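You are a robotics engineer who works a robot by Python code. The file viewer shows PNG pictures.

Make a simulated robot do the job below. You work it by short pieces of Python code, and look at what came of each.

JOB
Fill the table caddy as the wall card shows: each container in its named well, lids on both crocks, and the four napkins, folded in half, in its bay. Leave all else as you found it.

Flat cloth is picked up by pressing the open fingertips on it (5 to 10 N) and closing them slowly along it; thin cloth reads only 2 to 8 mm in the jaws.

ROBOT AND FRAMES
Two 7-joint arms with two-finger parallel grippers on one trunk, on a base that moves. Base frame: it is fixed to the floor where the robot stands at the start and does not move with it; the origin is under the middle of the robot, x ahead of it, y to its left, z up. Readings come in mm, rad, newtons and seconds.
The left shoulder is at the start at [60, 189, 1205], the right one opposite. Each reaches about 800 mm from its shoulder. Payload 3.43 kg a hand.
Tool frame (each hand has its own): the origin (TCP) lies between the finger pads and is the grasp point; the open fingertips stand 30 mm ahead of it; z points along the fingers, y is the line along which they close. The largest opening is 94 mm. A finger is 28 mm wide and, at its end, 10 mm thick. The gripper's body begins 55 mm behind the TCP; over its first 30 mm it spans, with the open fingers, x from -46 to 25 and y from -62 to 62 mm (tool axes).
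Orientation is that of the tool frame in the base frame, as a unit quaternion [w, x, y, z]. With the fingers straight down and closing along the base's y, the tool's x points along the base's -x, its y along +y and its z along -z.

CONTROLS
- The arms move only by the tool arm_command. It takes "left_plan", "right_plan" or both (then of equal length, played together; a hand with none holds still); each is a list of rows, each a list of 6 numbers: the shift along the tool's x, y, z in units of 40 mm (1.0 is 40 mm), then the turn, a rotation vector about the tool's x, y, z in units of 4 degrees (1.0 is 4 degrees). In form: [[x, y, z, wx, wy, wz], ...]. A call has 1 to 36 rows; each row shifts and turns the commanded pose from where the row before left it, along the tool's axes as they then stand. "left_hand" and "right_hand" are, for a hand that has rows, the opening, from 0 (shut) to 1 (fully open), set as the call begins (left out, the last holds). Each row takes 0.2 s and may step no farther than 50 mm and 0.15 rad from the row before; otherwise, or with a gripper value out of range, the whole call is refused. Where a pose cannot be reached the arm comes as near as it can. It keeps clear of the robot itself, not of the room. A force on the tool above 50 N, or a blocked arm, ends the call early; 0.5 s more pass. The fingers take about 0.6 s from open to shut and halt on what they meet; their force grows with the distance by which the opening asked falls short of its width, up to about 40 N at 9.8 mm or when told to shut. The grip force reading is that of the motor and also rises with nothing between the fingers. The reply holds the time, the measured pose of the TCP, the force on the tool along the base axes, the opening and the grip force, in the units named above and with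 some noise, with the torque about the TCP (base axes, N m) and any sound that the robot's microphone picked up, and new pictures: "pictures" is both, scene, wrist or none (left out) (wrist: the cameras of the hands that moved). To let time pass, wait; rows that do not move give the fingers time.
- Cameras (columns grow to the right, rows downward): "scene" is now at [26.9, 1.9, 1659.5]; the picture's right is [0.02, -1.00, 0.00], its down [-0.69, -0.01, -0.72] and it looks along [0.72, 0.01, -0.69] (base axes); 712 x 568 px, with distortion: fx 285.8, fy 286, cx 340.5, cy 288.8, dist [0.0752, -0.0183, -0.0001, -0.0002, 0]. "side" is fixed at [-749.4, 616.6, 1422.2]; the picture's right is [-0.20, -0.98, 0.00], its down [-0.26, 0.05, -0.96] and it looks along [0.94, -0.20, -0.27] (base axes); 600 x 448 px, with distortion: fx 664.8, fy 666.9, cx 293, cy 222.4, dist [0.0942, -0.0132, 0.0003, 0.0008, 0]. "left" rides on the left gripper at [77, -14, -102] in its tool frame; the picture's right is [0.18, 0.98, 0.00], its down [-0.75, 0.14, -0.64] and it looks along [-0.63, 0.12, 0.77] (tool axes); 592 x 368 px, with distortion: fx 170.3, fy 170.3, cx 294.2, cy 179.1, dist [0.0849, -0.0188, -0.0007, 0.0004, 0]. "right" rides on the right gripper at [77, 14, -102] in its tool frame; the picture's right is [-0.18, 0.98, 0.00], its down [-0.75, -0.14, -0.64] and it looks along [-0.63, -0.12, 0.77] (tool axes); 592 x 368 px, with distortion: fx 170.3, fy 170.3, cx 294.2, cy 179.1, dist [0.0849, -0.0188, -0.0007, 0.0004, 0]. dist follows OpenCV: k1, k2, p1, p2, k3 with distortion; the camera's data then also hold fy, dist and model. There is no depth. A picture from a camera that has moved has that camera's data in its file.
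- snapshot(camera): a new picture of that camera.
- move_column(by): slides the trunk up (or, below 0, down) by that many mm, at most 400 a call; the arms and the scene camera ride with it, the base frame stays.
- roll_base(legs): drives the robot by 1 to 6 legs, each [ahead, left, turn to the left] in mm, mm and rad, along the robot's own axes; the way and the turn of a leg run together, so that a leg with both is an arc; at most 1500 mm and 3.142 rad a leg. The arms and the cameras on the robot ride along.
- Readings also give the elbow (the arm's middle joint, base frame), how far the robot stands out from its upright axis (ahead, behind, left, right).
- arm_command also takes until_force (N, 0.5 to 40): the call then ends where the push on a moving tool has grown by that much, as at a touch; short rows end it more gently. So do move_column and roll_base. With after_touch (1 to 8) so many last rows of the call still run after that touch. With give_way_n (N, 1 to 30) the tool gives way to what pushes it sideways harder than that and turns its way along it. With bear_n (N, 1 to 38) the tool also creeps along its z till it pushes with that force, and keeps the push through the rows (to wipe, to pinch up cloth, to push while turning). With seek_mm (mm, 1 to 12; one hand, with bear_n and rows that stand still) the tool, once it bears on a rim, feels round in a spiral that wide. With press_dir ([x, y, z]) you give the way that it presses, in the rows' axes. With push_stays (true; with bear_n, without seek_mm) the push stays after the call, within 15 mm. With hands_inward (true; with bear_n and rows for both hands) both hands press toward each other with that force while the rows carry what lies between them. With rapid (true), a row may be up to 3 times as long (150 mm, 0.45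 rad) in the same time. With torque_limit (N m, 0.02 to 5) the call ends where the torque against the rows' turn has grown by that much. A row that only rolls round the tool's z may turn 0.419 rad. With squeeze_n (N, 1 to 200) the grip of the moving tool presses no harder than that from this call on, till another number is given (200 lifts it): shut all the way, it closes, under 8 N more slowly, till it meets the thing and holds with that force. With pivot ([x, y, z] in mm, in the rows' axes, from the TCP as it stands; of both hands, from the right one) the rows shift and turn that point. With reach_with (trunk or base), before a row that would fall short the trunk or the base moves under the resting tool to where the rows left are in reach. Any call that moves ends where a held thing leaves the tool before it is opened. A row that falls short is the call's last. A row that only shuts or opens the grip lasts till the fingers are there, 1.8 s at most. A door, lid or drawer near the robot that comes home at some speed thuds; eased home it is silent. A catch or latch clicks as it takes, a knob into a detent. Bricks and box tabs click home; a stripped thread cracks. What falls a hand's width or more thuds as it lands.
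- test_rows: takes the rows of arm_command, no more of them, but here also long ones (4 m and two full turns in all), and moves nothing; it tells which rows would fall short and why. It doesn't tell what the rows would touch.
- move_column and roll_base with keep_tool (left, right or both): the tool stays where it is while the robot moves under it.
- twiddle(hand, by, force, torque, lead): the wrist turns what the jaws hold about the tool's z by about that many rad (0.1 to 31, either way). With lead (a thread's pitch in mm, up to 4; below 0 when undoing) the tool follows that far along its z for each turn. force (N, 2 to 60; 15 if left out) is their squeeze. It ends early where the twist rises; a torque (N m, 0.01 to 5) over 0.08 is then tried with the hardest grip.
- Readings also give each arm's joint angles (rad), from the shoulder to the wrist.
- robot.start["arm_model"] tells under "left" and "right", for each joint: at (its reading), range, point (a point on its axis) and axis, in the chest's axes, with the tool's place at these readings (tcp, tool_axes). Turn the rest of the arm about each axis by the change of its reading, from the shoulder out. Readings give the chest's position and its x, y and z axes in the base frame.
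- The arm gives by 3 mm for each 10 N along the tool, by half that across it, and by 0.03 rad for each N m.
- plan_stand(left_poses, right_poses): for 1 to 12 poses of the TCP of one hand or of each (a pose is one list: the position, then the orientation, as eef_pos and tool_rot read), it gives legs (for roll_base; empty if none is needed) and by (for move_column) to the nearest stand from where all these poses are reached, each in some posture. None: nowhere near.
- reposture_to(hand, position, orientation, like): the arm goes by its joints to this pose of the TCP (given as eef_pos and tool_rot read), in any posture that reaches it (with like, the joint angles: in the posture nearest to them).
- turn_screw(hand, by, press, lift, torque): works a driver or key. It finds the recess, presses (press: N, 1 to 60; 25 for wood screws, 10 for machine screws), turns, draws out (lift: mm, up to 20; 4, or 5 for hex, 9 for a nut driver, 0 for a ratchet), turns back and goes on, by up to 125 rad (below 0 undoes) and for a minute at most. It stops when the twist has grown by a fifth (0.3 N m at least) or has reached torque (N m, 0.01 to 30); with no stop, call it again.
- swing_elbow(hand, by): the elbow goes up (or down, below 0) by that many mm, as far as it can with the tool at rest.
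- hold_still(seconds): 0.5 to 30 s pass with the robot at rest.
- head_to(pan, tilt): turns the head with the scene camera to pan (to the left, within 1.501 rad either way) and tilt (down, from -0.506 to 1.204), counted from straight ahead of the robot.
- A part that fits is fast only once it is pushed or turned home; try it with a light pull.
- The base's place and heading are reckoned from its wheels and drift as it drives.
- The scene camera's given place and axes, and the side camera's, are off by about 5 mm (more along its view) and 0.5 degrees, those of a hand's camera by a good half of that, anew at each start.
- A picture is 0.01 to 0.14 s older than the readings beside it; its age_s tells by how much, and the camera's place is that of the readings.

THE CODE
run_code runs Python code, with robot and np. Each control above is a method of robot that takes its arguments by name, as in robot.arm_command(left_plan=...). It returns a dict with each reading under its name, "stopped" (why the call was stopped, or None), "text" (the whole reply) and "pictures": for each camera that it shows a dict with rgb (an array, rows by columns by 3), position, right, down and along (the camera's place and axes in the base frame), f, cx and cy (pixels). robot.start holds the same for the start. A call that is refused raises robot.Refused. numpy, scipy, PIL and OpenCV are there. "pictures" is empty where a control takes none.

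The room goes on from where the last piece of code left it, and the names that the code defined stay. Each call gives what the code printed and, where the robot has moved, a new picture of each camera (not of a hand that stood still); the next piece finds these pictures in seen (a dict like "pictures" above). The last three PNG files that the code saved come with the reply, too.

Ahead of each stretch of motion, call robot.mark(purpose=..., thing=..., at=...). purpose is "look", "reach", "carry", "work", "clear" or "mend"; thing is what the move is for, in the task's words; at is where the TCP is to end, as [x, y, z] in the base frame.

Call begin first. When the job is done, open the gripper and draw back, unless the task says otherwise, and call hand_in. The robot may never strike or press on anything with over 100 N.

Request:
begin()

```text
The code runs in /workdir/runs/start0.
t: 0.0
left_eef_pos: [370.5, 192.8, 1031.2]
left_tool_rot: [0.003, -0.003, 1.0, -0.002]
left_ft_force: [0.0, 0.0, 0.0]
left_torque: [0.0, 0.0, 0.0]
left_opening: 94.1
left_grasp_force: 0.0
left_joint angles: [0.014, 0.227, 0.419, 2.046, 0.005, 0.443, -0.014]
left_elbow: [219.0, 191.0, 1465.1]
right_eef_pos: [310.9, -157.7, 937.2]
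right_tool_rot: [-0.004, -0.001, 1.0, -0.001]
right_ft_force: [0.0, 0.0, 0.0]
right_torque: [0.0, 0.0, 0.0]
right_opening: 94.1
right_grasp_force: 0.1
right_joint angles: [-0.124, 0.382, 0.593, 2.135, -0.005, 0.035, 0.127]
right_elbow: [269.0, -163.0, 1411.9]
trunk travel left (down, up): [-777.0, 213.0]
robot x, y, heading: [-0.9, 2.0, -0.001]
stands out: [410.0, 230.0, 260.0, 260.0]
chest position: [1.6, -0.0, 1204.2]
chest axes: [[1.0, 0.0, -0.0013], [0.0, 1.0, -0.0001], [0.0013, 0.0001, 1.0]]
head pan, tilt: [0.019, 0.766]
at 0 s; pictures: scene, right, left, side
```

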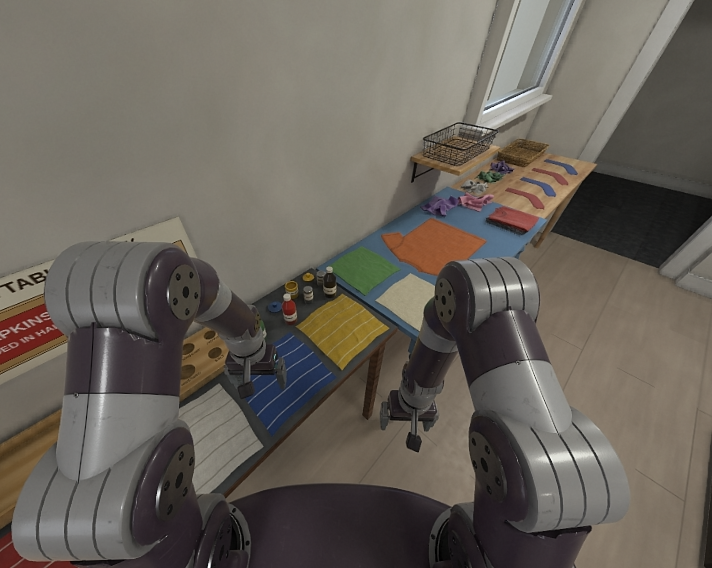

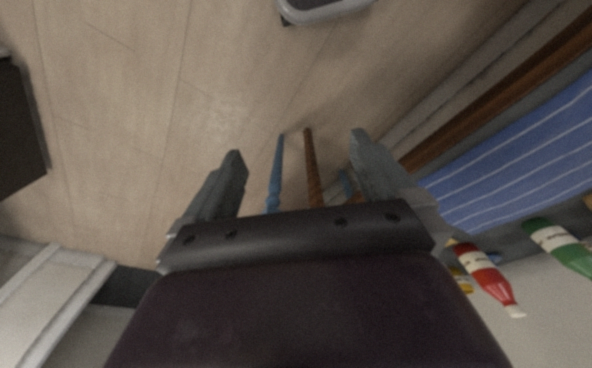

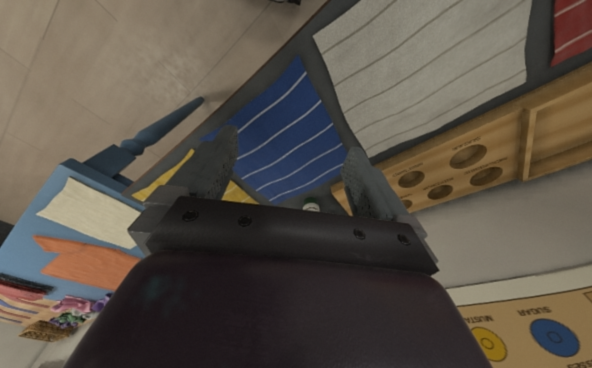

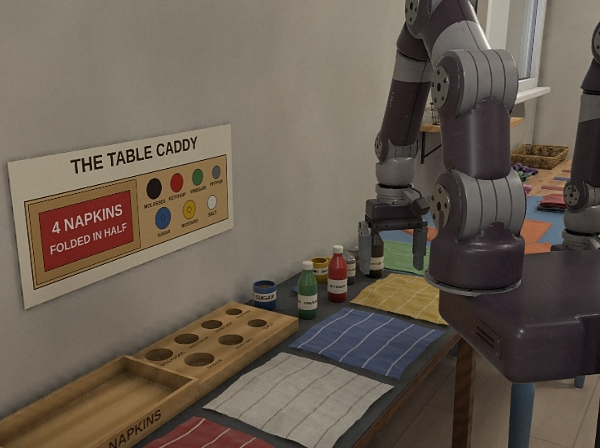

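```python
import numpy as np, cv2, json
from PIL import Image
S=robot.start
print(S.keys())
for k,v in S['pictures'].items():
    print(k,{a:(b if a!='rgb' else b.shape) for a,b in v.items()})
print(json.dumps(S['arm_model'],default=lambda o:np.array(o).tolist())[:4000])
def save(pic,name,box=None,s=2):
    im=pic['rgb'] if isinstance(pic,dict) else pic
    if box: im=im[box[1]:box[3],box[0]:box[2]]
    im=cv2.resize(np.ascontiguousarray(im),None,fx=s,fy=s,interpolation=cv2.INTER_CUBIC)
    Image.fromarray(im).save(name)
save(S['pictures']['side'],'a.png',(0,110,420,448),3)
save(S['pictures']['scene'],'b.png',(140,220,440,500),4)
save(S['pictures']['left'],'c.png',None,2)
```

```text
dict_keys(['stopped', 'text', 't', 'left_eef_pos', 'left_tool_rot', 'left_ft_force', 'left_torque', 'left_opening', 'left_grasp_force', 'left_joint angles', 'left_elbow', 'right_eef_pos', 'right_tool_rot', 'right_ft_force', 'right_torque', 'right_opening', 'right_grasp_force', 'right_joint angles', 'right_elbow', 'trunk travel left (down, up)', 'robot x, y, heading', 'stands out', 'chest position', 'chest axes', 'head pan, tilt', 'pictures', 'arm_model'])
scene {'position': array([  26.9,    1.9, 1659.5]), 'right': array([ 1.920e-02, -9.998e-01,  1.000e-04]), 'down': array([-0.6936, -0.0134, -0.7202]), 'along': array([ 0.7201,  0.0138, -0.6937]), 'f': 285.8, 'cx': 340.5, 'cy': 288.8, 'fy': 286.0, 'dist': array([ 0.0752, -0.0183, -0.0001, -0.0002,  0.    ]), 'model': 'radial', 'age_s': 0.021, 'rgb': (568, 712, 3)}
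right {'position': array([ 234.6, -143.5, 1039.8]), 'right': array([ 0.1829,  0.9832, -0.0025]), 'down': array([ 0.7582, -0.1394,  0.6369]), 'along': array([ 0.6258, -0.1183, -0.771 ]), 'f': 170.3, 'cx': 294.2, 'cy': 179.1, 'fy': 170.3, 'dist': array([ 0.0849, -0.0188, -0.0007,  0.0004,  0.    ]), 'model': 'radial', 'age_s': 0.053, 'rgb': (368, 592, 3)}
left {'position': array([ 292.4,  178.1, 1132.7]), 'right': array([-0.1896,  0.9818, -0.004 ]), 'down': array([0.7488, 0.1472, 0.6462]), 'along': array([ 0.6351,  0.1195, -0.7632]), 'f': 170.3, 'cx': 294.2, 'cy': 179.1, 'fy': 170.3, 'dist': array([ 0.0849, -0.0188, -0.0007,  0.0004,  0.    ]), 'model': 'radial', 'age_s': 0.037, 'rgb': (368, 592, 3)}
side {'position': array([-749.4,  616.6, 1422.2]), 'right': array([-0.2048, -0.9788,  0.    ]), 'down': array([-0.2603,  0.0545, -0.964 ]), 'along': array([ 0.9435, -0.1975, -0.266 ]), 'f': 664.8, 'cx': 293.0, 'cy': 222.4, 'fy': 666.9, 'dist': array([ 0.0942, -0.0132,  0.0003,  0.0008,  0.    ]), 'model': 'radial', 'age_s': 0.078, 'rgb': (448, 600, 3)}
{"left": {"at": [0.01396, 0.22654, 0.41923, 2.04535, 0.00611, 0.44366, -0.01309], "range": [[-2.25147, 2.25147], [-0.31416, 2.70526], [-0.45379, 1.65806], [0.03491, 2.56563], [-2.86234, 2.86234], [-2.00713, 0.95993], [-3.00197, 3.00197]], "point": [[58.6, 188.7, -99.5], [58.4, 188.7, 0.5], [93.9, 189.2, 155.2], [217.0, 190.9, 261.3], [286.0, 191.8, 198.6], [366.3, 193.0, 33.1], [366.8, 192.8, -36.9]], "axis": [[-0.0013, -0.0001, 1.0], [-0.014, 0.9999, 0.0001], [-0.014, 0.9999, 0.0001], [-0.014, 0.9999, 0.0001], [-0.4365, -0.0062, 0.8997], [-0.0194, 0.9998, -0.0026], [-0.0081, 0.0024, 1.0]], "slides": [false, false, false, false, false, false, false], "tcp": [367.9, 192.5, -171.9], "tool_axes": [[-0.9999, -0.0063, -0.008], [-0.0063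, 1.0, -0.0024], [0.0081, -0.0024, -1.0]]}, "right": {"at": [-0.12427, 0.38275, 0.59428, 2.13541, -0.00471, 0.0356, 0.12706], "range": [[-2.25147, 2.25147], [-0.31416, 2.70526], [-0.45379, 1.65806], [0.03491, 2.56563], [-2.86234, 2.86234], [-2.00713, 0.95993], [-3.00197, 3.00197]], "point": [[58.6, -189.0, -99.5], [58.4, -189.0, 0.5], [117.1, -181.6, 147.8], [266.8, -162.9, 208.1], [303.8, -158.3, 122.6], [309.4, -157.6, -61.2], [309.1, -157.7, -131.2]], "axis": [[0.0013, 0.0001, -1.0], [-0.124, 0.9923, 0.0], [-0.124, 0.9923, 0.0], [-0.124, 0.9923, 0.0], [0.0303, 0.0037, -0.9995], [-0.1286, 0.9917, -0.0002], [-0.005, -0.0008, -1.0]], "slides": [false, false, false, false, false, false, false], "tcp": [308.4, -157.8, -266.2], "tool_axes": [[-1.0, -0.0019, 0.005], [-0.0019, 1.0, -0.0008], [-0.005, -0.0008, -1.0]]}}
at 0 s; pictures: a.png, b.png, c.png
```

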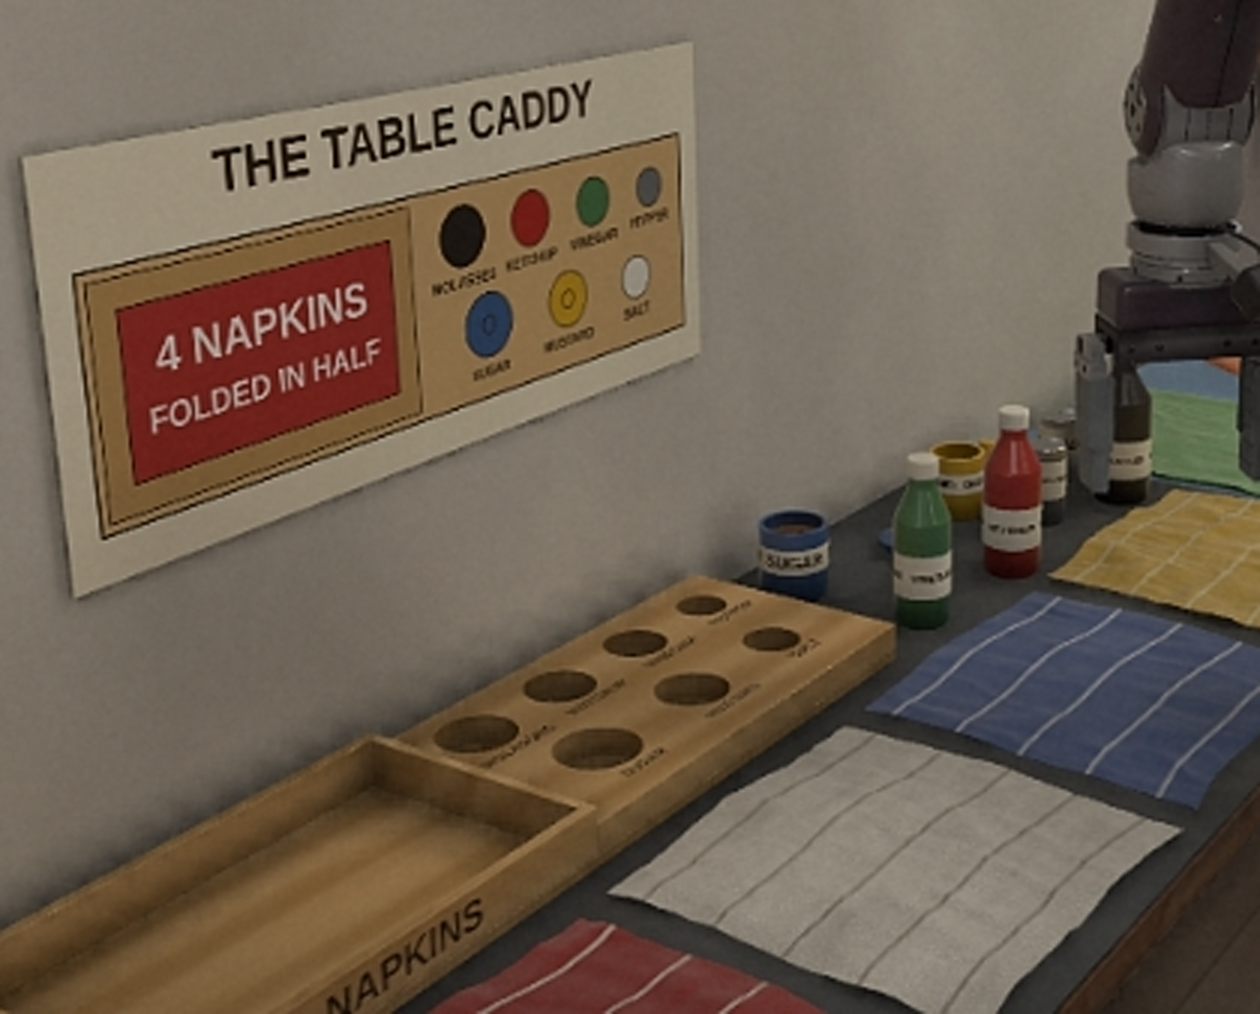

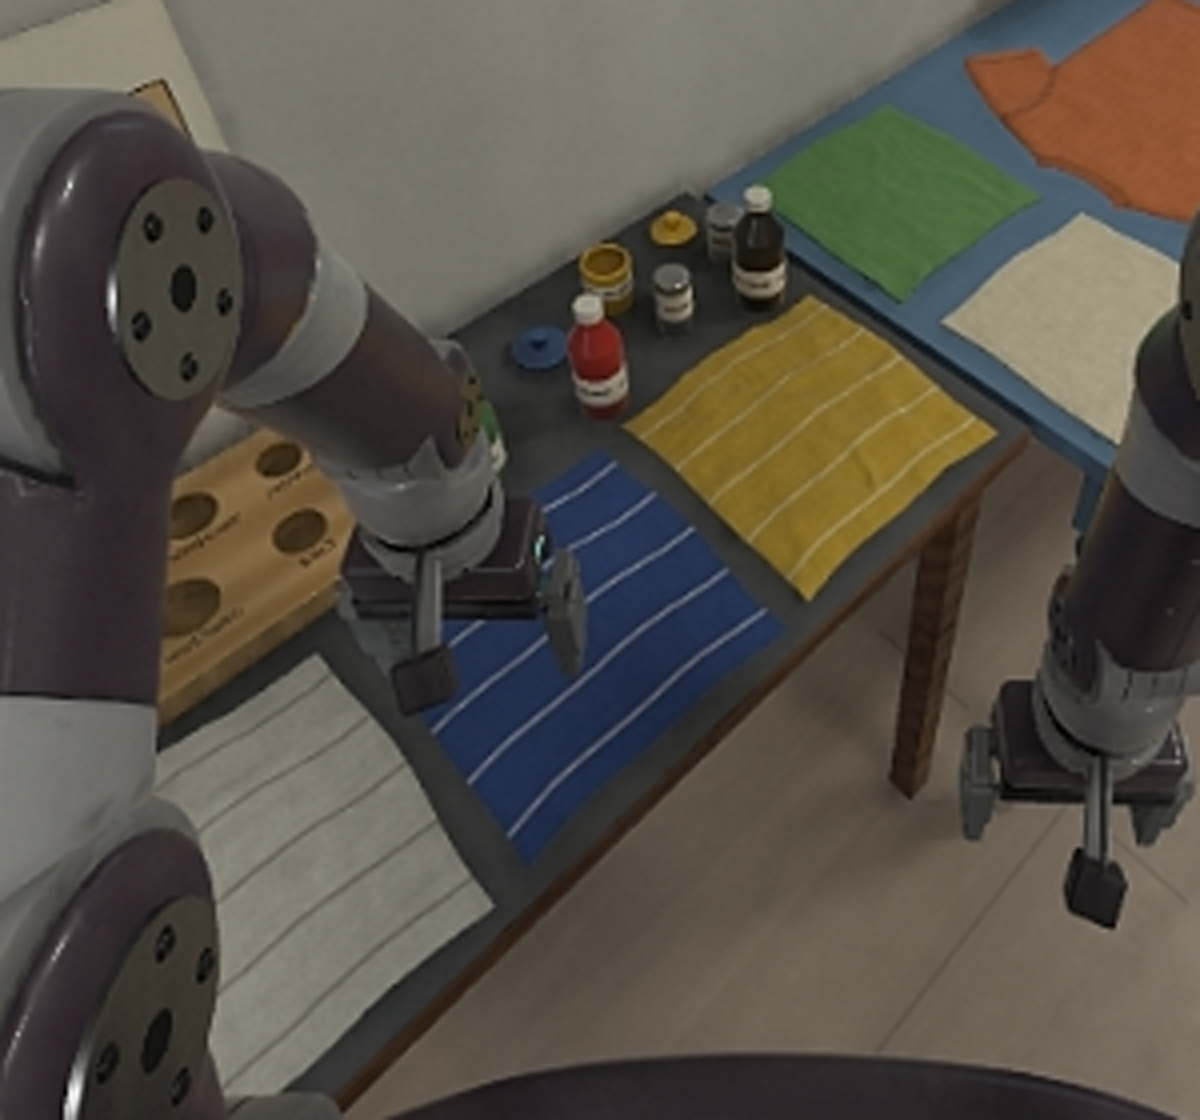

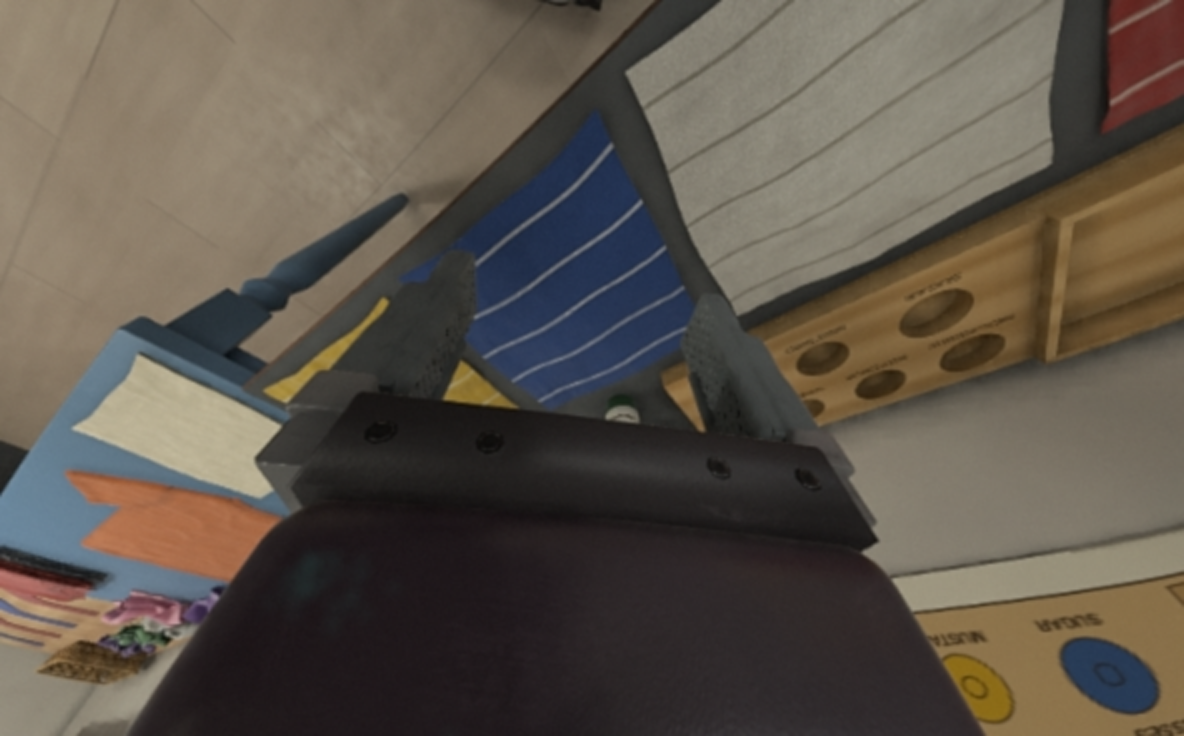

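```python
from scipy.spatial.transform import Rotation as Rot
def Kof(p): return np.array([[p['f'],0,p['cx']],[0,p.get('fy',p['f']),p['cy']],[0,0,1.]])
def Rof(p):
    M=np.array([p['right'],p['down'],p['along']],float)
    U,_,Vt=np.linalg.svd(M); return U@Vt
def ray(p,uv):
    n=cv2.undistortPointsIter(np.array([[uv]],float),Kof(p),np.array(p['dist'],float),None,None,(3,100,1e-9))[0,0]
    d=Rof(p).T@np.array([n[0],n[1],1.]); return np.array(p['position'],float),d/np.linalg.norm(d)
def onz(p,uv,z):
    o,d=ray(p,uv); return o+d*(z-o[2])/d[2]
def proj(p,X):
    X=np.atleast_2d(np.array(X,float)); c=(X-p['position'])@Rof(p).T
    x=c[:,0]/c[:,2]; y=c[:,1]/c[:,2]; k1,k2,p1,p2,k3=p['dist']; r2=x*x+y*y
    f=1+k1*r2+k2*r2*r2+k3*r2**3
    xd=x*f+2*p1*x*y+p2*(r2+2*x*x); yd=y*f+p1*(r2+2*y*y)+2*p2*x*y
    u=np.stack([p['f']*xd+p['cx'],p.get('fy',p['f'])*yd+p['cy']],1)
    u[(c[:,2]<=0)|(r2>4.6)]=-1e4
    return u
def tri(*obs):
    A=np.zeros((3,3));b=np.zeros(3);rs=[]
    for p,uv in obs:
        o,d=ray(p,uv);M=np.eye(3)-np.outer(d,d);A+=M;b+=M@o;rs.append((o,M))
    X=np.linalg.solve(A,b); return X,[round(float(np.linalg.norm(M@(X-o))),1) for o,M in rs]
np.set_printoptions(precision=1,suppress=True)
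P0=S['pictures']
sd=lambda x,y:(P0['side'],((x+.5)/3-.5,110+(y+.5)/3-.5))
sc=lambda x,y:(P0['scene'],(140+(x+.5)/4-.5,220+(y+.5)/4-.5))
lf=lambda x,y:(P0['left'],((x+.5)/2-.5,(y+.5)/2-.5))
print('white near right',tri(sd(1183,829),sc(495,906),lf(626,72)))
print('white far right',tri(sd(848,727),sc(318,654),lf(738,316)))
print('white far left',tri(sd(609,892),lf(1053,163)))
print('blue near left',tri(sd(1198,806),sc(529,862),lf(598,112)))
print('blue far right',tri(sd(1035,592),sc(603,450),lf(541,407)))
print('yellow far left',tri(sd(1050,576),sc(624,427)))
print('salt well',tri(sd(771,638),sc(300,532)))
print('pepper well',tri(sd(701,605),sc(279,461)))
print('mustard well',tri(sd(692,689),sc(186,606),lf(822,358)))
print('sugar well',tri(sd(597,748),lf(937,312)))
print('ketchup cap',tri(sd(1014,410),sc(587,303)))
print('mustard rim',tri(sd(958,452),sc(606,262)))
```

```text
white near right (array([295.9, 209.1, 807.7]), [1.4, 5.4, 4.8])
white far right (array([472.3, 385.8, 806.8]), [2.8, 7.4, 4.7])
white far left (array([295.3, 556.5, 804.1]), [2.2, 2.2])
blue near left (array([321.3, 192. , 808.7]), [3.2, 5.5, 2.7])
blue far right (array([672.8, 190.5, 805.8]), [2.5, 9.9, 12.0])
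yellow far left (array([695.8, 178.6, 812. ]), [5.4, 5.4])
salt well (array([562.9, 425.2, 838.1]), [4.6, 4.6])
pepper well (array([634.2, 467.2, 838. ]), [5.1, 5.1])
mustard well (array([497.4, 488.6, 831.8]), [2.5, 8.3, 6.7])
sugar well (array([421.7, 553.6, 830.4]), [3.1, 3.1])
ketchup cap (array([728.3, 201.4, 943.4]), [5.1, 5.1])
mustard rim (array([864.3, 213.4, 864.2]), [5.7, 5.7])
at 0 s; pictures: none, as the robot has not moved
```

```python
TH=np.radians(46.0)
def T2B(u,v,z=None,th=None):
    th=TH if th is None else th
    x=u*np.cos(th)-v*np.sin(th); y=u*np.sin(th)+v*np.cos(th)
    return np.array([x,y]) if z is None else np.array([x,y,z])
def B2T(X):
    X=np.array(X,float); r=X.copy()
    r[...,0]=X[...,0]*np.cos(TH)+X[...,1]*np.sin(TH); r[...,1]=-X[...,0]*np.sin(TH)+X[...,1]*np.cos(TH); return r
def ortho(p,z,ur,vr,s=1.0,name=None,grid=50,marks=()):
    # picture: up = +u, left = +v
    us=np.arange(ur[1],ur[0],-1/s); vs=np.arange(vr[1],vr[0],-1/s)
    U,V=np.meshgrid(us,vs,indexing='ij')
    xy=T2B(U.ravel(),V.ravel())
    X=np.stack([xy[0],xy[1],np.full(U.size,z,float)],1)
    m=proj(p,X).reshape(U.shape+(2,)).astype(np.float32)
    im=cv2.remap(np.ascontiguousarray(p['rgb']),m[...,0],m[...,1],cv2.INTER_CUBIC)
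    if grid:
        ov=im.copy()
        for u in np.arange(np.ceil(ur[0]/grid)*grid,ur[1],grid):
            y=int(round((ur[1]-u)*s)); cv2.line(ov,(0,y),(im.shape[1],y),(0,255,255),1)
        for v in np.arange(np.ceil(vr[0]/grid)*grid,vr[1],grid):
            x=int(round((vr[1]-v)*s)); cv2.line(ov,(x,0),(x,im.shape[0]),(0,255,255),1)
        im=cv2.addWeighted(ov,.25,im,.75,0)
        for u in np.arange(np.ceil(ur[0]/grid)*grid,ur[1],grid):
            y=int(round((ur[1]-u)*s)); cv2.putText(im,str(int(u)),(2,y-2),0,.4,(255,255,255),1)
        for v in np.arange(np.ceil(vr[0]/grid)*grid,vr[1],grid):
            x=int(round((vr[1]-v)*s)); cv2.putText(im,str(int(v)),(x+2,12),0,.4,(255,255,255),1)
    for mk in marks:
        c=(int(round((vr[1]-mk[1])*s)),int(round((ur[1]-mk[0])*s)))
        cv2.drawMarker(im,c,(255,0,255),cv2.MARKER_CROSS,8,1)
        if len(mk)>2: cv2.circle(im,c,int(round(mk[2]*s)),(255,0,255),1)
    if name: Image.fromarray(im).save(name)
    return im
ortho(P0['scene'],805,(200,950),(-750,750),1,'a.png')
ortho(P0['side'],805,(200,950),(-750,750),1,'b.png')
ortho(P0['left'],805,(200,950),(-750,750),1,'c.png');
```

```text
at 0 s; pictures: a.png, b.png, c.png
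```

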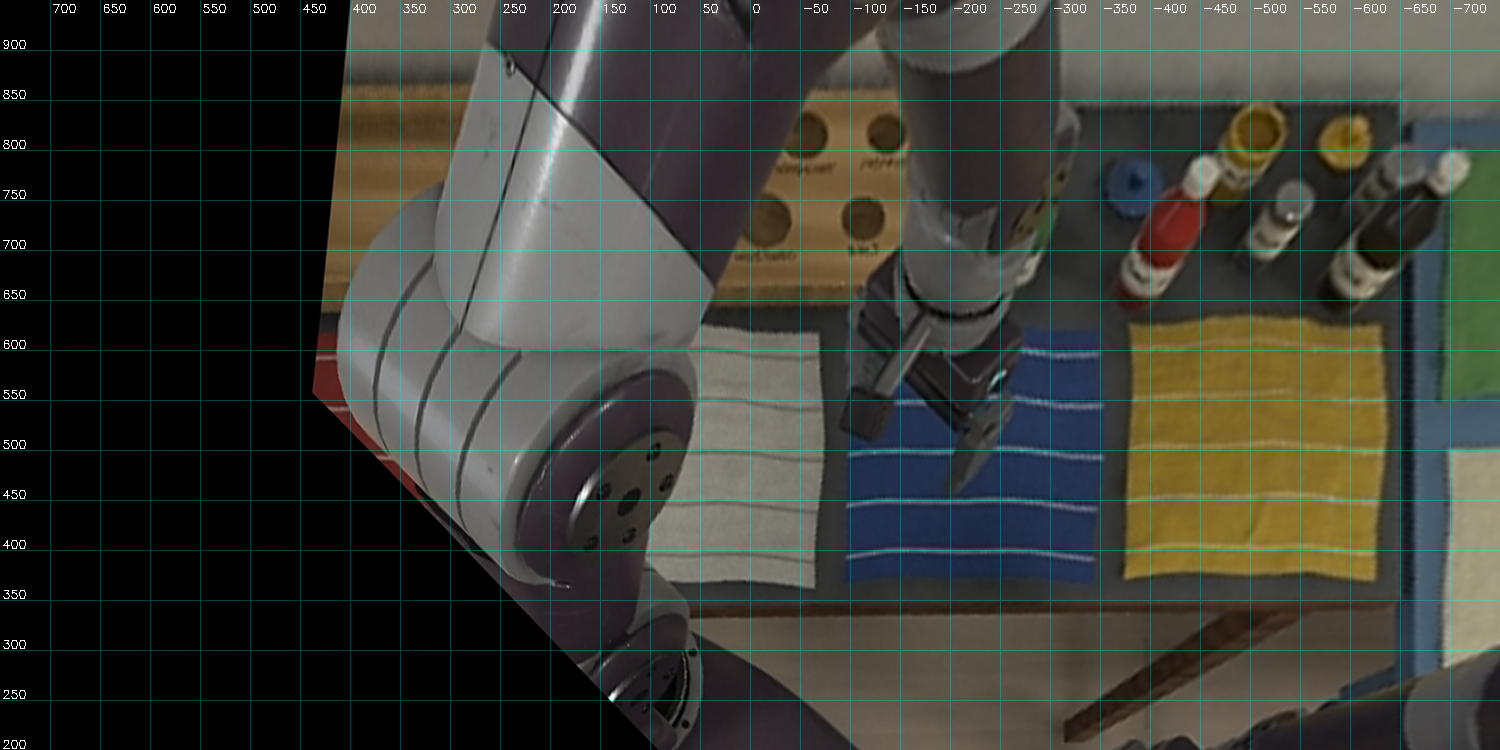

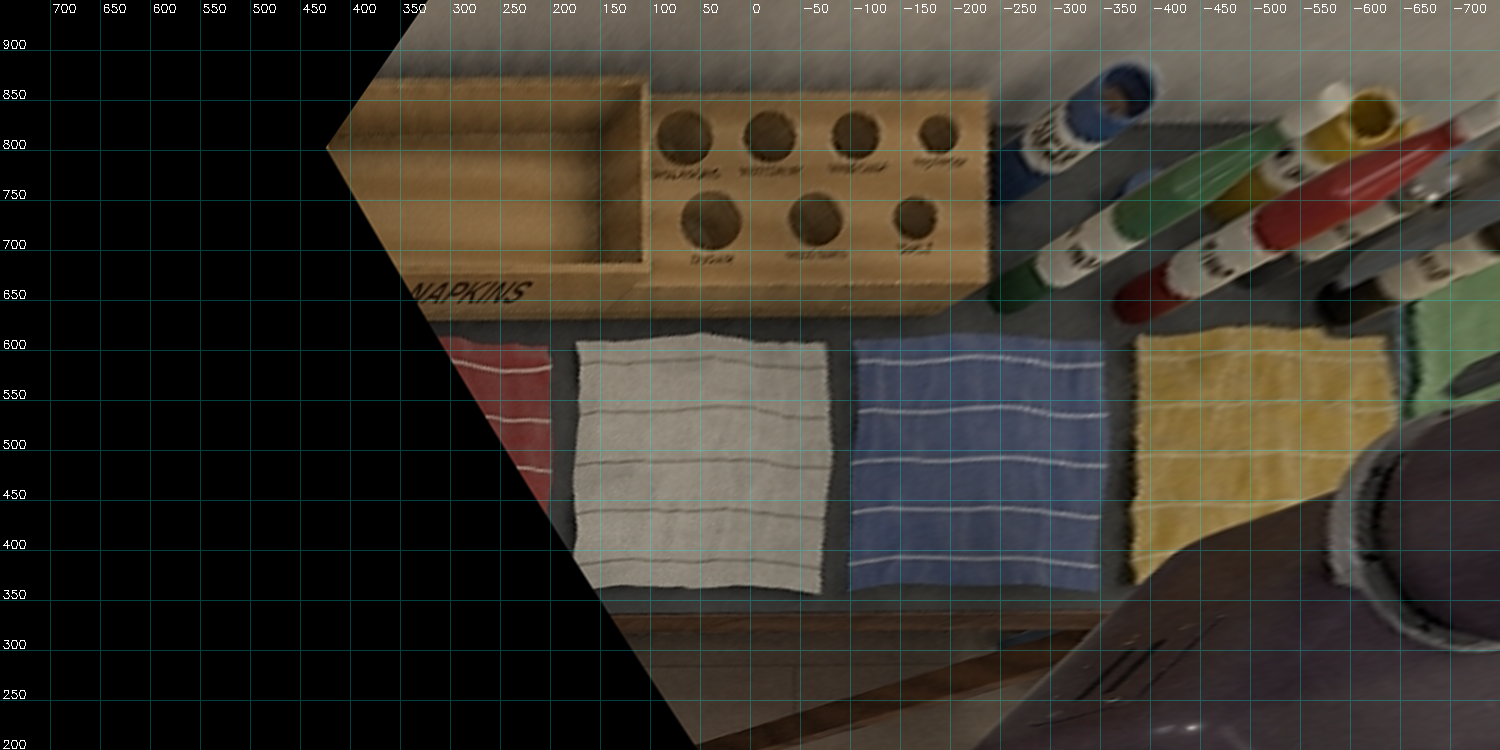

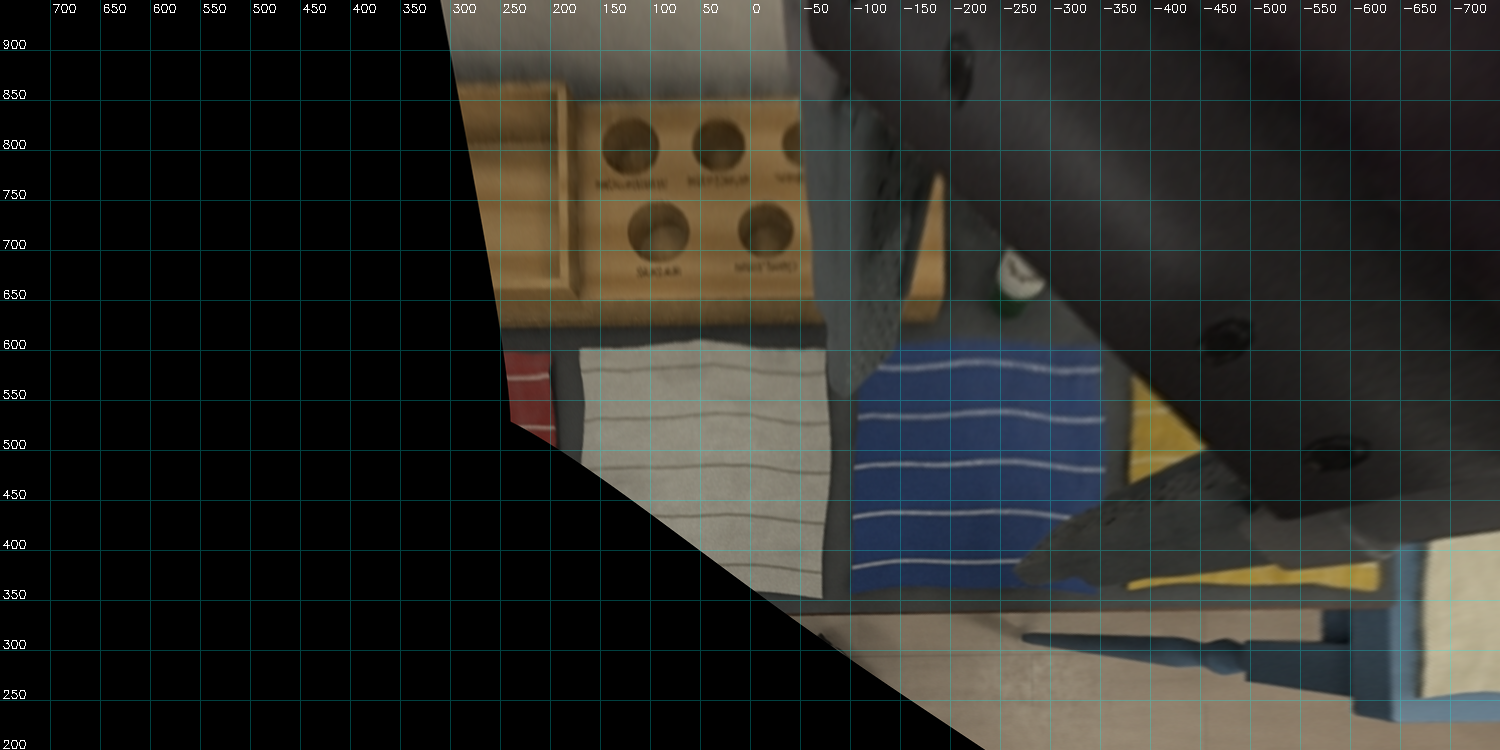

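```python
for n,o in [('sugar card',(sd(489,324),lf(1108,675))),('must card',(sd(568,298),lf(974,688))),('card TR',(sd(692,42),(P0['scene'],(179.5,217))))]:
    X,e=tri(*o); print(n,B2T(X),e)
for z in (100,200,300): print(z,onz(P0['right'],(325,24),z),onz(P0['right'],(290,20),z),onz(P0['right'],(368,4),z))
print('leg',B2T(onz(P0['scene'],(367,418),0)))
save(P0['right'],'a.png',None,2)
save(P0['side'],'b.png',(300,150,600,448),4)
save(P0['side'],'c.png',(240,230,400,330),8)
AM=S['arm_model']
def fk(hand,q,full=False):
    m=AM[hand];R=np.eye(3);t=np.zeros(3);pts=[]
    for i in range(7):
        a=np.array(m['axis'][i],float);a/=np.linalg.norm(a);p=np.array(m['point'][i],float)
        pts.append(R@p+t)
        Ri=Rot.from_rotvec(a*(q[i]-m['at'][i])).as_matrix()
        t=R@(p-Ri@p)+t;R=R@Ri
    tcp=R@np.array(m['tcp'])+t;Rt=R@np.array(m['tool_axes']).T
    return (tcp,Rt,pts) if full else (tcp,Rt)
print(fk('left',S['left_joint angles']))
help(robot.test_rows); help(robot.plan_stand)
```

```text
sugar card [ 827.3   18.4 1075.9] [1.5, 1.5]
must card [ 827.9  -61.5 1076.5] [1.5, 1.5]
card TR [ 830.1 -209.7 1243.4] [4.1, 4.1]
100 [237.  -22.5 100. ] [ 200.2 -156.4  100. ] [216.  136.9 100. ]
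200 [236.7 -35.4 200. ] [ 203.8 -155.   200. ] [218.  107.1 200. ]
300 [236.5 -48.3 300. ] [ 207.5 -153.7  300. ] [220.   77.2 300. ]
leg [ 391.1 -599.1    0. ]
(array([ 367.7,  192.6, -172.1]), array([[-1., -0.,  0.],
       [-0.,  1., -0.],
       [-0., -0., -1.]]))
Help on function call in module __main__:

call(**given)

Help on function call in module __main__:

call(**given)
at 0 s; pictures: a.png, b.png, c.png
```

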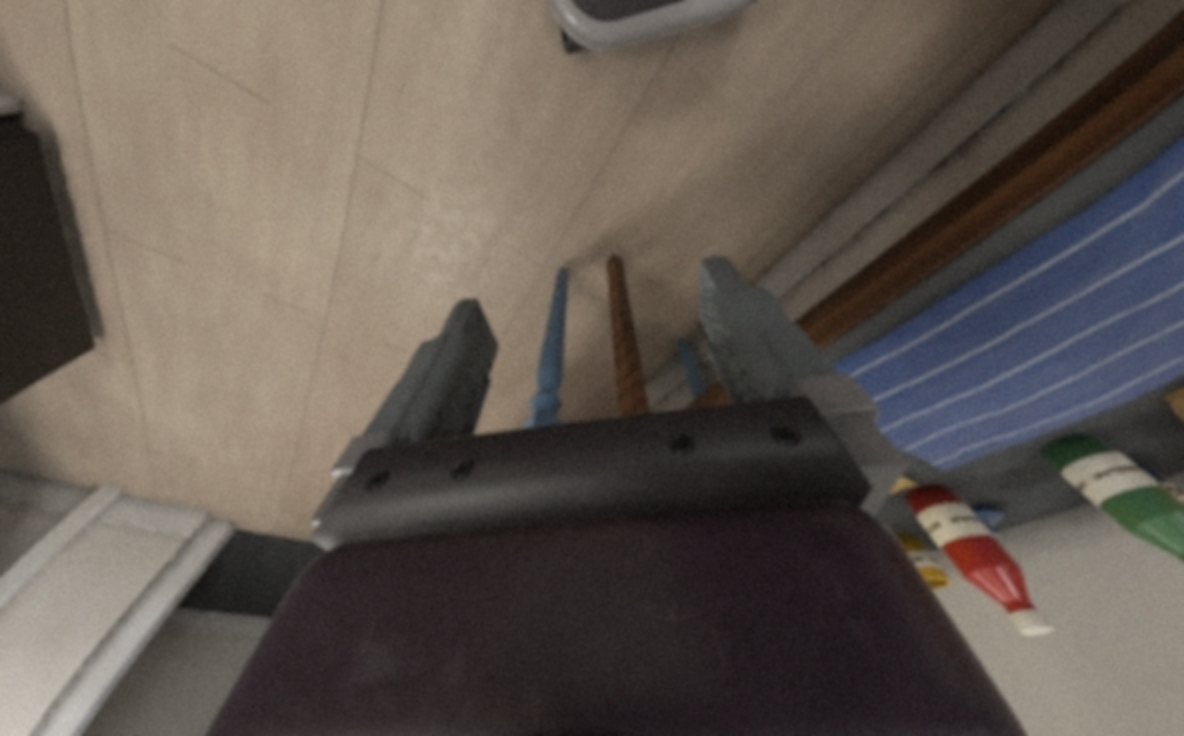

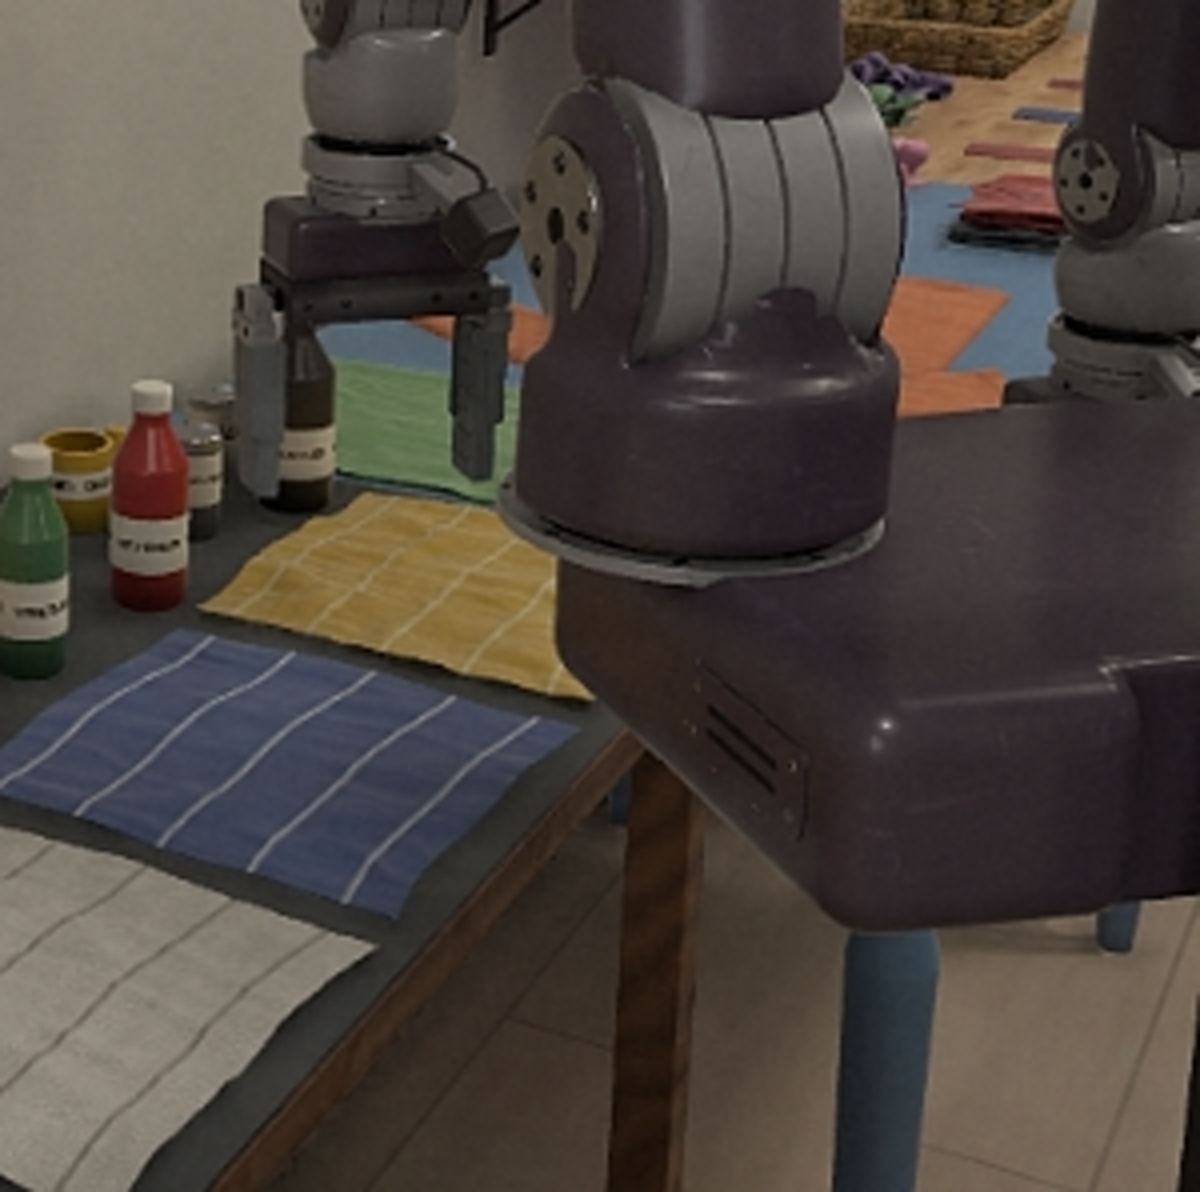

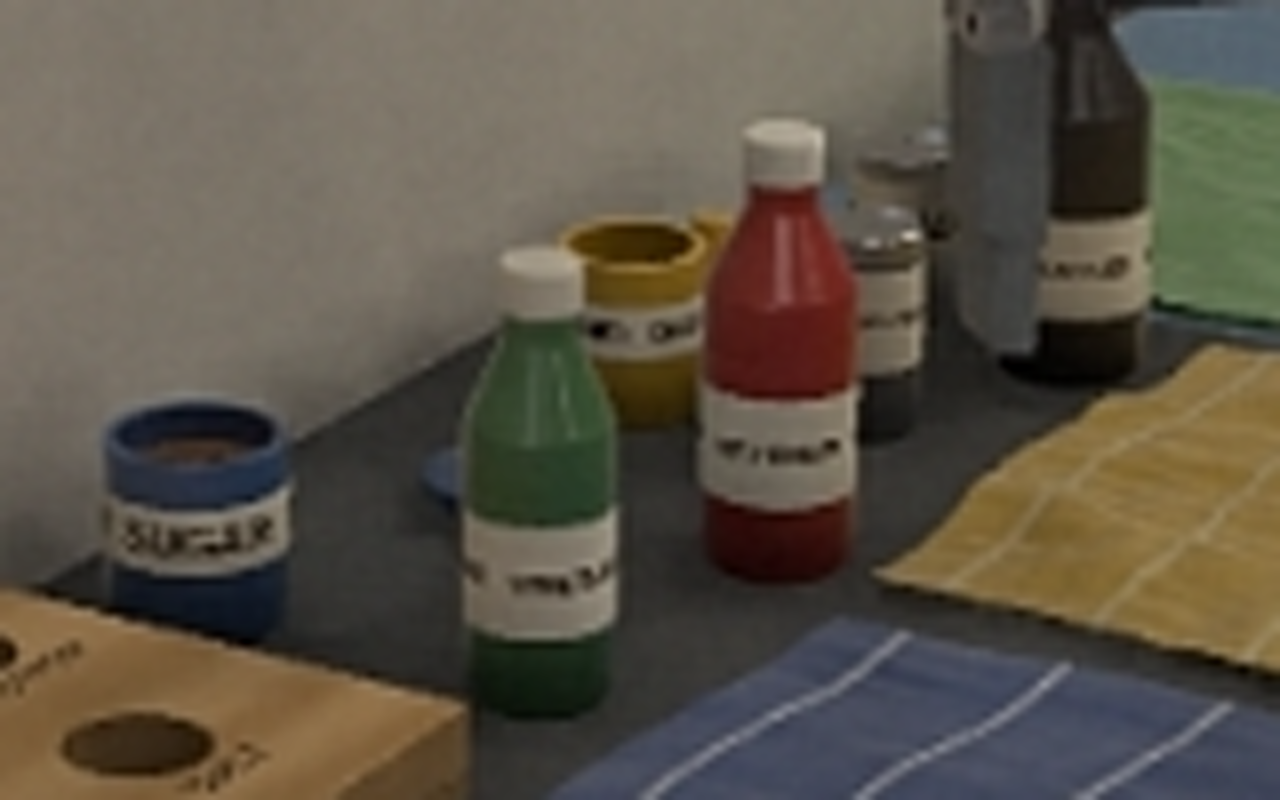

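```python
from scipy.optimize import least_squares
s8=lambda x,y:(P0['side'],(240+(x+.5)/8-.5,230+(y+.5)/8-.5))
rt=lambda x,y:(P0['right'],((x+.5)/2-.5,(y+.5)/2-.5))
for n,o in [('ketchup top',(s8(785,130),sc(587,303),rt(1036,630))),('mustard rim',(s8(636,243),sc(606,262))),('pepper top',(s8(875,212),sc(673,275))),('salt top',(s8(910,148),sc(723,211)))]:
    X,e=tri(*o); print(n,B2T(X),e)
for n,o,z in [('vin base',s8(540,695),805),('sugar base',s8(197,620),805),('ket base',s8(779,560),805),('mol base',s8(1070,362),805),('mol base sc',sc(760,290),805),('ket base sc',sc(603,400),805),('blue lid',sc(540,348),812),('yel lid',sc(673,230),812),('pepper base',sc(675,318),805)]:
    print(n,B2T(onz(*o,z)))
def Rtool(tilt=0,yaw=0,th=None):
    # tool down, x toward robot; tilt>0 points fingers to the wall; yaw about vertical; base frame
    th=TH if th is None else th
    return Rot.from_euler('z',th+np.radians(yaw)).as_matrix()@Rot.from_euler('y',-np.radians(tilt)).as_matrix()@np.diag([-1.,1,-1])
def ik(hand,p,R,q0=None):
    rg=np.array(AM[hand]['range']);q0=np.array(AM[hand]['at']) if q0 is None else np.array(q0)
    def f(q):
        t,Rt=fk(hand,q);return np.r_[t-p,300*Rot.from_matrix(Rt@R.T).as_rotvec(),0.3*(q-q0)]
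    r=least_squares(f,np.clip(q0,rg[:,0]+.04,rg[:,1]-.04),bounds=(rg[:,0]+.03,rg[:,1]-.03));return r.x,np.linalg.norm(r.fun[:6])
tg={'molW':(772,112,950),'molWhi':(760,112,1020),'sugW':(690,85,875),'pepW':(772,-135,880),'ylid':(775,-580,835),'salt':(735,-590,880),'mol':(660,-590,950),'molhi':(660,-590,1080),'vin':(650,-245,925)}
for u0,v0,cz in [(200,-50,1204),(240,-50,1204),(270,-50,1204),(240,-50,1260)]:
  for tilt in (0,15):
    print(u0,v0,cz,tilt,{k:round(ik('right',np.array(t)-[u0,v0,cz],Rtool(tilt,0,0))[1],1) for k,t in tg.items()})
```

```text
ketchup top [ 655.9 -390.3  935.4] [6.5, 7.4, 6.6]
mustard rim [ 753.1 -472.8  865.4] [5.4, 5.4]
pepper top [ 678.2 -498.5  881.5] [4.7, 4.7]
salt top [ 723.1 -606.4  868.5] [7.5, 7.5]
vin base [ 653.9 -255.   805. ]
sugar base [ 769. -248.  805.]
ket base [ 644.7 -382.2  805. ]
mol base [ 646.3 -591.   805. ]
mol base sc [ 666.6 -597.1  805. ]
ket base sc [ 663.6 -385.9  805. ]
blue lid [ 756.4 -380.1  812. ]
yel lid [ 799. -589.  812.]
pepper base [ 698.8 -506.3  805. ]
200 -50 1204 0 {'molW': np.float64(45.9), 'molWhi': np.float64(50.9), 'sugW': np.float64(0.0), 'pepW': np.float64(0.0), 'ylid': np.float64(43.9), 'salt': np.float64(22.2), 'mol': np.float64(0.0), 'molhi': np.float64(25.9), 'vin': np.float64(0.0)}
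200 -50 1204 15 {'molW': np.float64(0.0), 'molWhi': np.float64(2.6), 'sugW': np.float64(0.0), 'pepW': np.float64(0.0), 'ylid': np.float64(20.5), 'salt': np.float64(7.3), 'mol': np.float64(0.0), 'molhi': np.float64(0.0), 'vin': np.float64(0.0)}
240 -50 1204 0 {'molW': np.float64(25.3), 'molWhi': np.float64(32.5), 'sugW': np.float64(0.0), 'pepW': np.float64(0.0), 'ylid': np.float64(20.0), 'salt': np.float64(1.1), 'mol': np.float64(0.0), 'molhi': np.float64(12.2), 'vin': np.float64(0.0)}
240 -50 1204 15 {'molW': np.float64(0.0), 'molWhi': np.float64(0.0), 'sugW': np.float64(0.0), 'pepW': np.float64(0.0), 'ylid': np.float64(5.1), 'salt': np.float64(0.0), 'mol': np.float64(0.0), 'molhi': np.float64(0.0), 'vin': np.float64(0.0)}
270 -50 1204 0 {'molW': np.float64(10.8), 'molWhi': np.float64(19.6), 'sugW': np.float64(0.0), 'pepW': np.float64(0.0), 'ylid': np.float64(3.2), 'salt': np.float64(0.0), 'mol': np.float64(0.0), 'molhi': np.float64(2.7), 'vin': np.float64(0.0)}
270 -50 1204 15 {'molW': np.float64(0.0), 'molWhi': np.float64(0.0), 'sugW': np.float64(0.0), 'pepW': np.float64(0.0), 'ylid': np.float64(0.0), 'salt': np.float64(0.0), 'mol': np.float64(0.0), 'molhi': np.float64(0.0), 'vin': np.float64(0.0)}
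240 -50 1260 0 {'molW': np.float64(20.8), 'molWhi': np.float64(21.5), 'sugW': np.float64(47.3), 'pepW': np.float64(0.0), 'ylid': np.float64(28.9), 'salt': np.float64(2.9), 'mol': np.float64(0.0), 'molhi': np.float64(0.0), 'vin': np.float64(0.0)}
240 -50 1260 15 {'molW': np.float64(6.9), 'molWhi': np.float64(0.0), 'sugW': np.float64(0.0), 'pepW': np.float64(0.0), 'ylid': np.float64(8.3), 'salt': np.float64(0.0), 'mol': np.float64(0.0), 'molhi': np.float64(0.0), 'vin': np.float64(0.0)}
at 0 s; pictures: none, as the robot has not moved
```

```python
TH=np.radians(46.45)
ST=dict(S); LOG=[]; PICS=[('start',P0,dict(S))]
def upd(r,tag=''):
    global ST
    for k,v in r.items():
        if k not in('pictures','text'): ST[k]=v
    LOG.append((tag,{k:v for k,v in r.items() if k not in('pictures',)}))
    if r.get('pictures'): PICS.append((tag,r['pictures'],dict(ST)))
    return r
def leg_to(u,v,h=None):
    h=TH if h is None else h
    x,y,h0=ST['robot x, y, heading']; d=T2B(u,v)-[x,y]
    d=Rot.from_euler('z',-h0).as_matrix()[:2,:2]@d; th=h-h0
    if abs(th)>1e-4:
        V=np.array([[np.sin(th),-(1-np.cos(th))],[1-np.cos(th),np.sin(th)]])/th; d=np.linalg.solve(V,d)
    return [float(d[0]),float(d[1]),float(th)]
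robot.mark(purpose='reach',thing='containers and table caddy',at=T2B(90+311,-75-158,937).tolist())
L=leg_to(90,-75);print(L)
r=upd(robot.roll_base(legs=[L]),'arc');print(r['text'])
print(B2T(ST['robot x, y, heading']))
```

```text
[115.48291508693639, -36.5635961194672, 0.8117054375513661]
t: 2.6
left_eef_pos: [237.1, 411.3, 1031.5]
left_tool_rot: [0.003, -0.392, 0.92, 0.0]
left_ft_force: [0.1, -0.2, -0.1]
left_torque: [0.04, 0.01, -0.01]
left_opening: 94.1
left_grasp_force: 0.1
left_joint angles: [0.014, 0.225, 0.419, 2.046, 0.007, 0.445, -0.014]
left_elbow: [133.0, 301.1, 1465.9]
right_eef_pos: [446.8, 124.0, 937.6]
right_tool_rot: [-0.004, -0.39, 0.921, -0.002]
right_ft_force: [0.0, 0.0, 0.0]
right_torque: [0.02, 0.01, 0.01]
right_opening: 94.1
right_grasp_force: 0.1
right_joint angles: [-0.124, 0.382, 0.593, 2.136, -0.005, 0.037, 0.127]
right_elbow: [421.1, 90.1, 1413.1]
trunk travel left (down, up): [-777.0, 213.0]
robot x, y, heading: [121.0, 11.5, 0.797]
stands out: [410.0, 250.0, 260.0, 260.0]
chest position: [118.3, 12.4, 1204.4]
chest axes: [[0.697, 0.717, -0.0009], [-0.717, 0.697, -0.0001], [0.0006, 0.0007, 1.0]]
head pan, tilt: [0.019, 0.766]
[ 91.7 -79.8   0.8]
at 3 s; pictures: scene, right, left, side
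```

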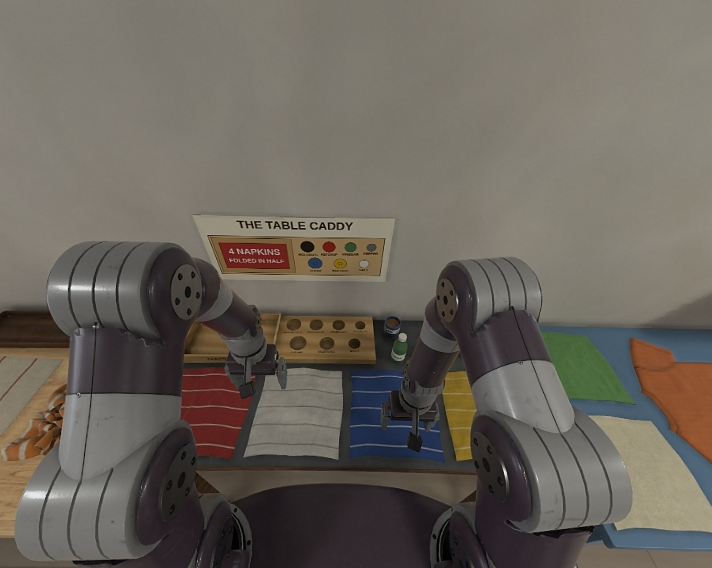

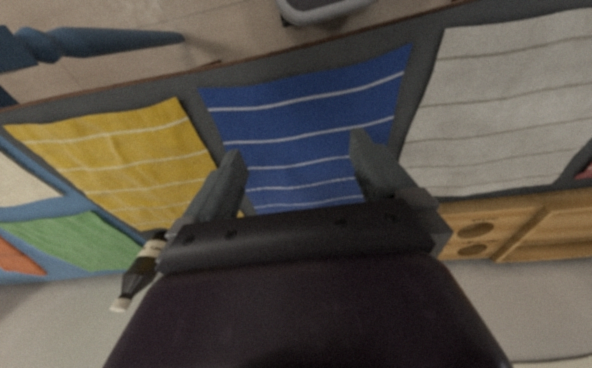

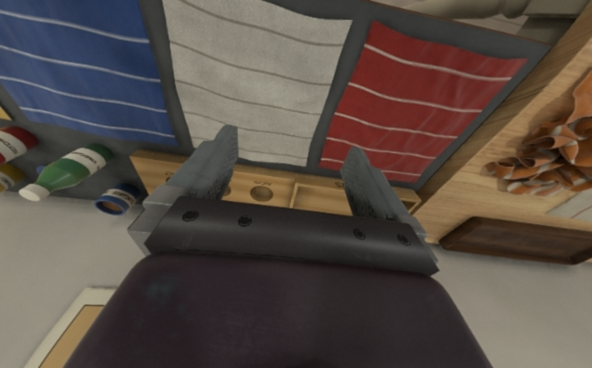

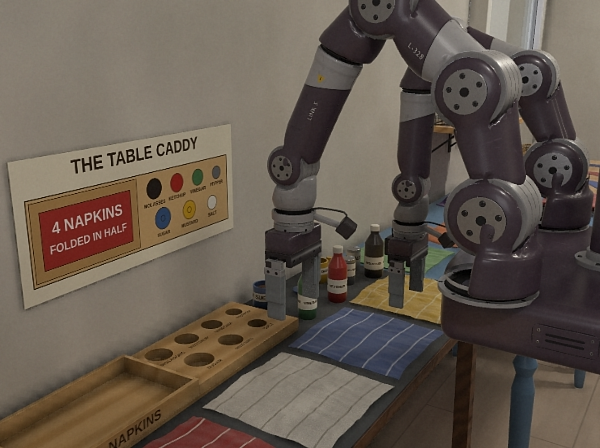

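```python
P1=dict(seen); PICS.append(('p1',P1,dict(ST)))
a=ortho(P1['scene'],805,(300,900),(-700,600),1.1)
b=ortho(P1['left'],805,(300,900),(-700,600),1.1)
Image.fromarray(np.vstack([a,b])).save('a.png')
save(P1['scene'],'b.png',(180,205,440,380),5)
save(P1['side'],'c.png',(380,200,600,448),4)
```

```text
at 3 s; pictures: a.png, b.png, c.png
```

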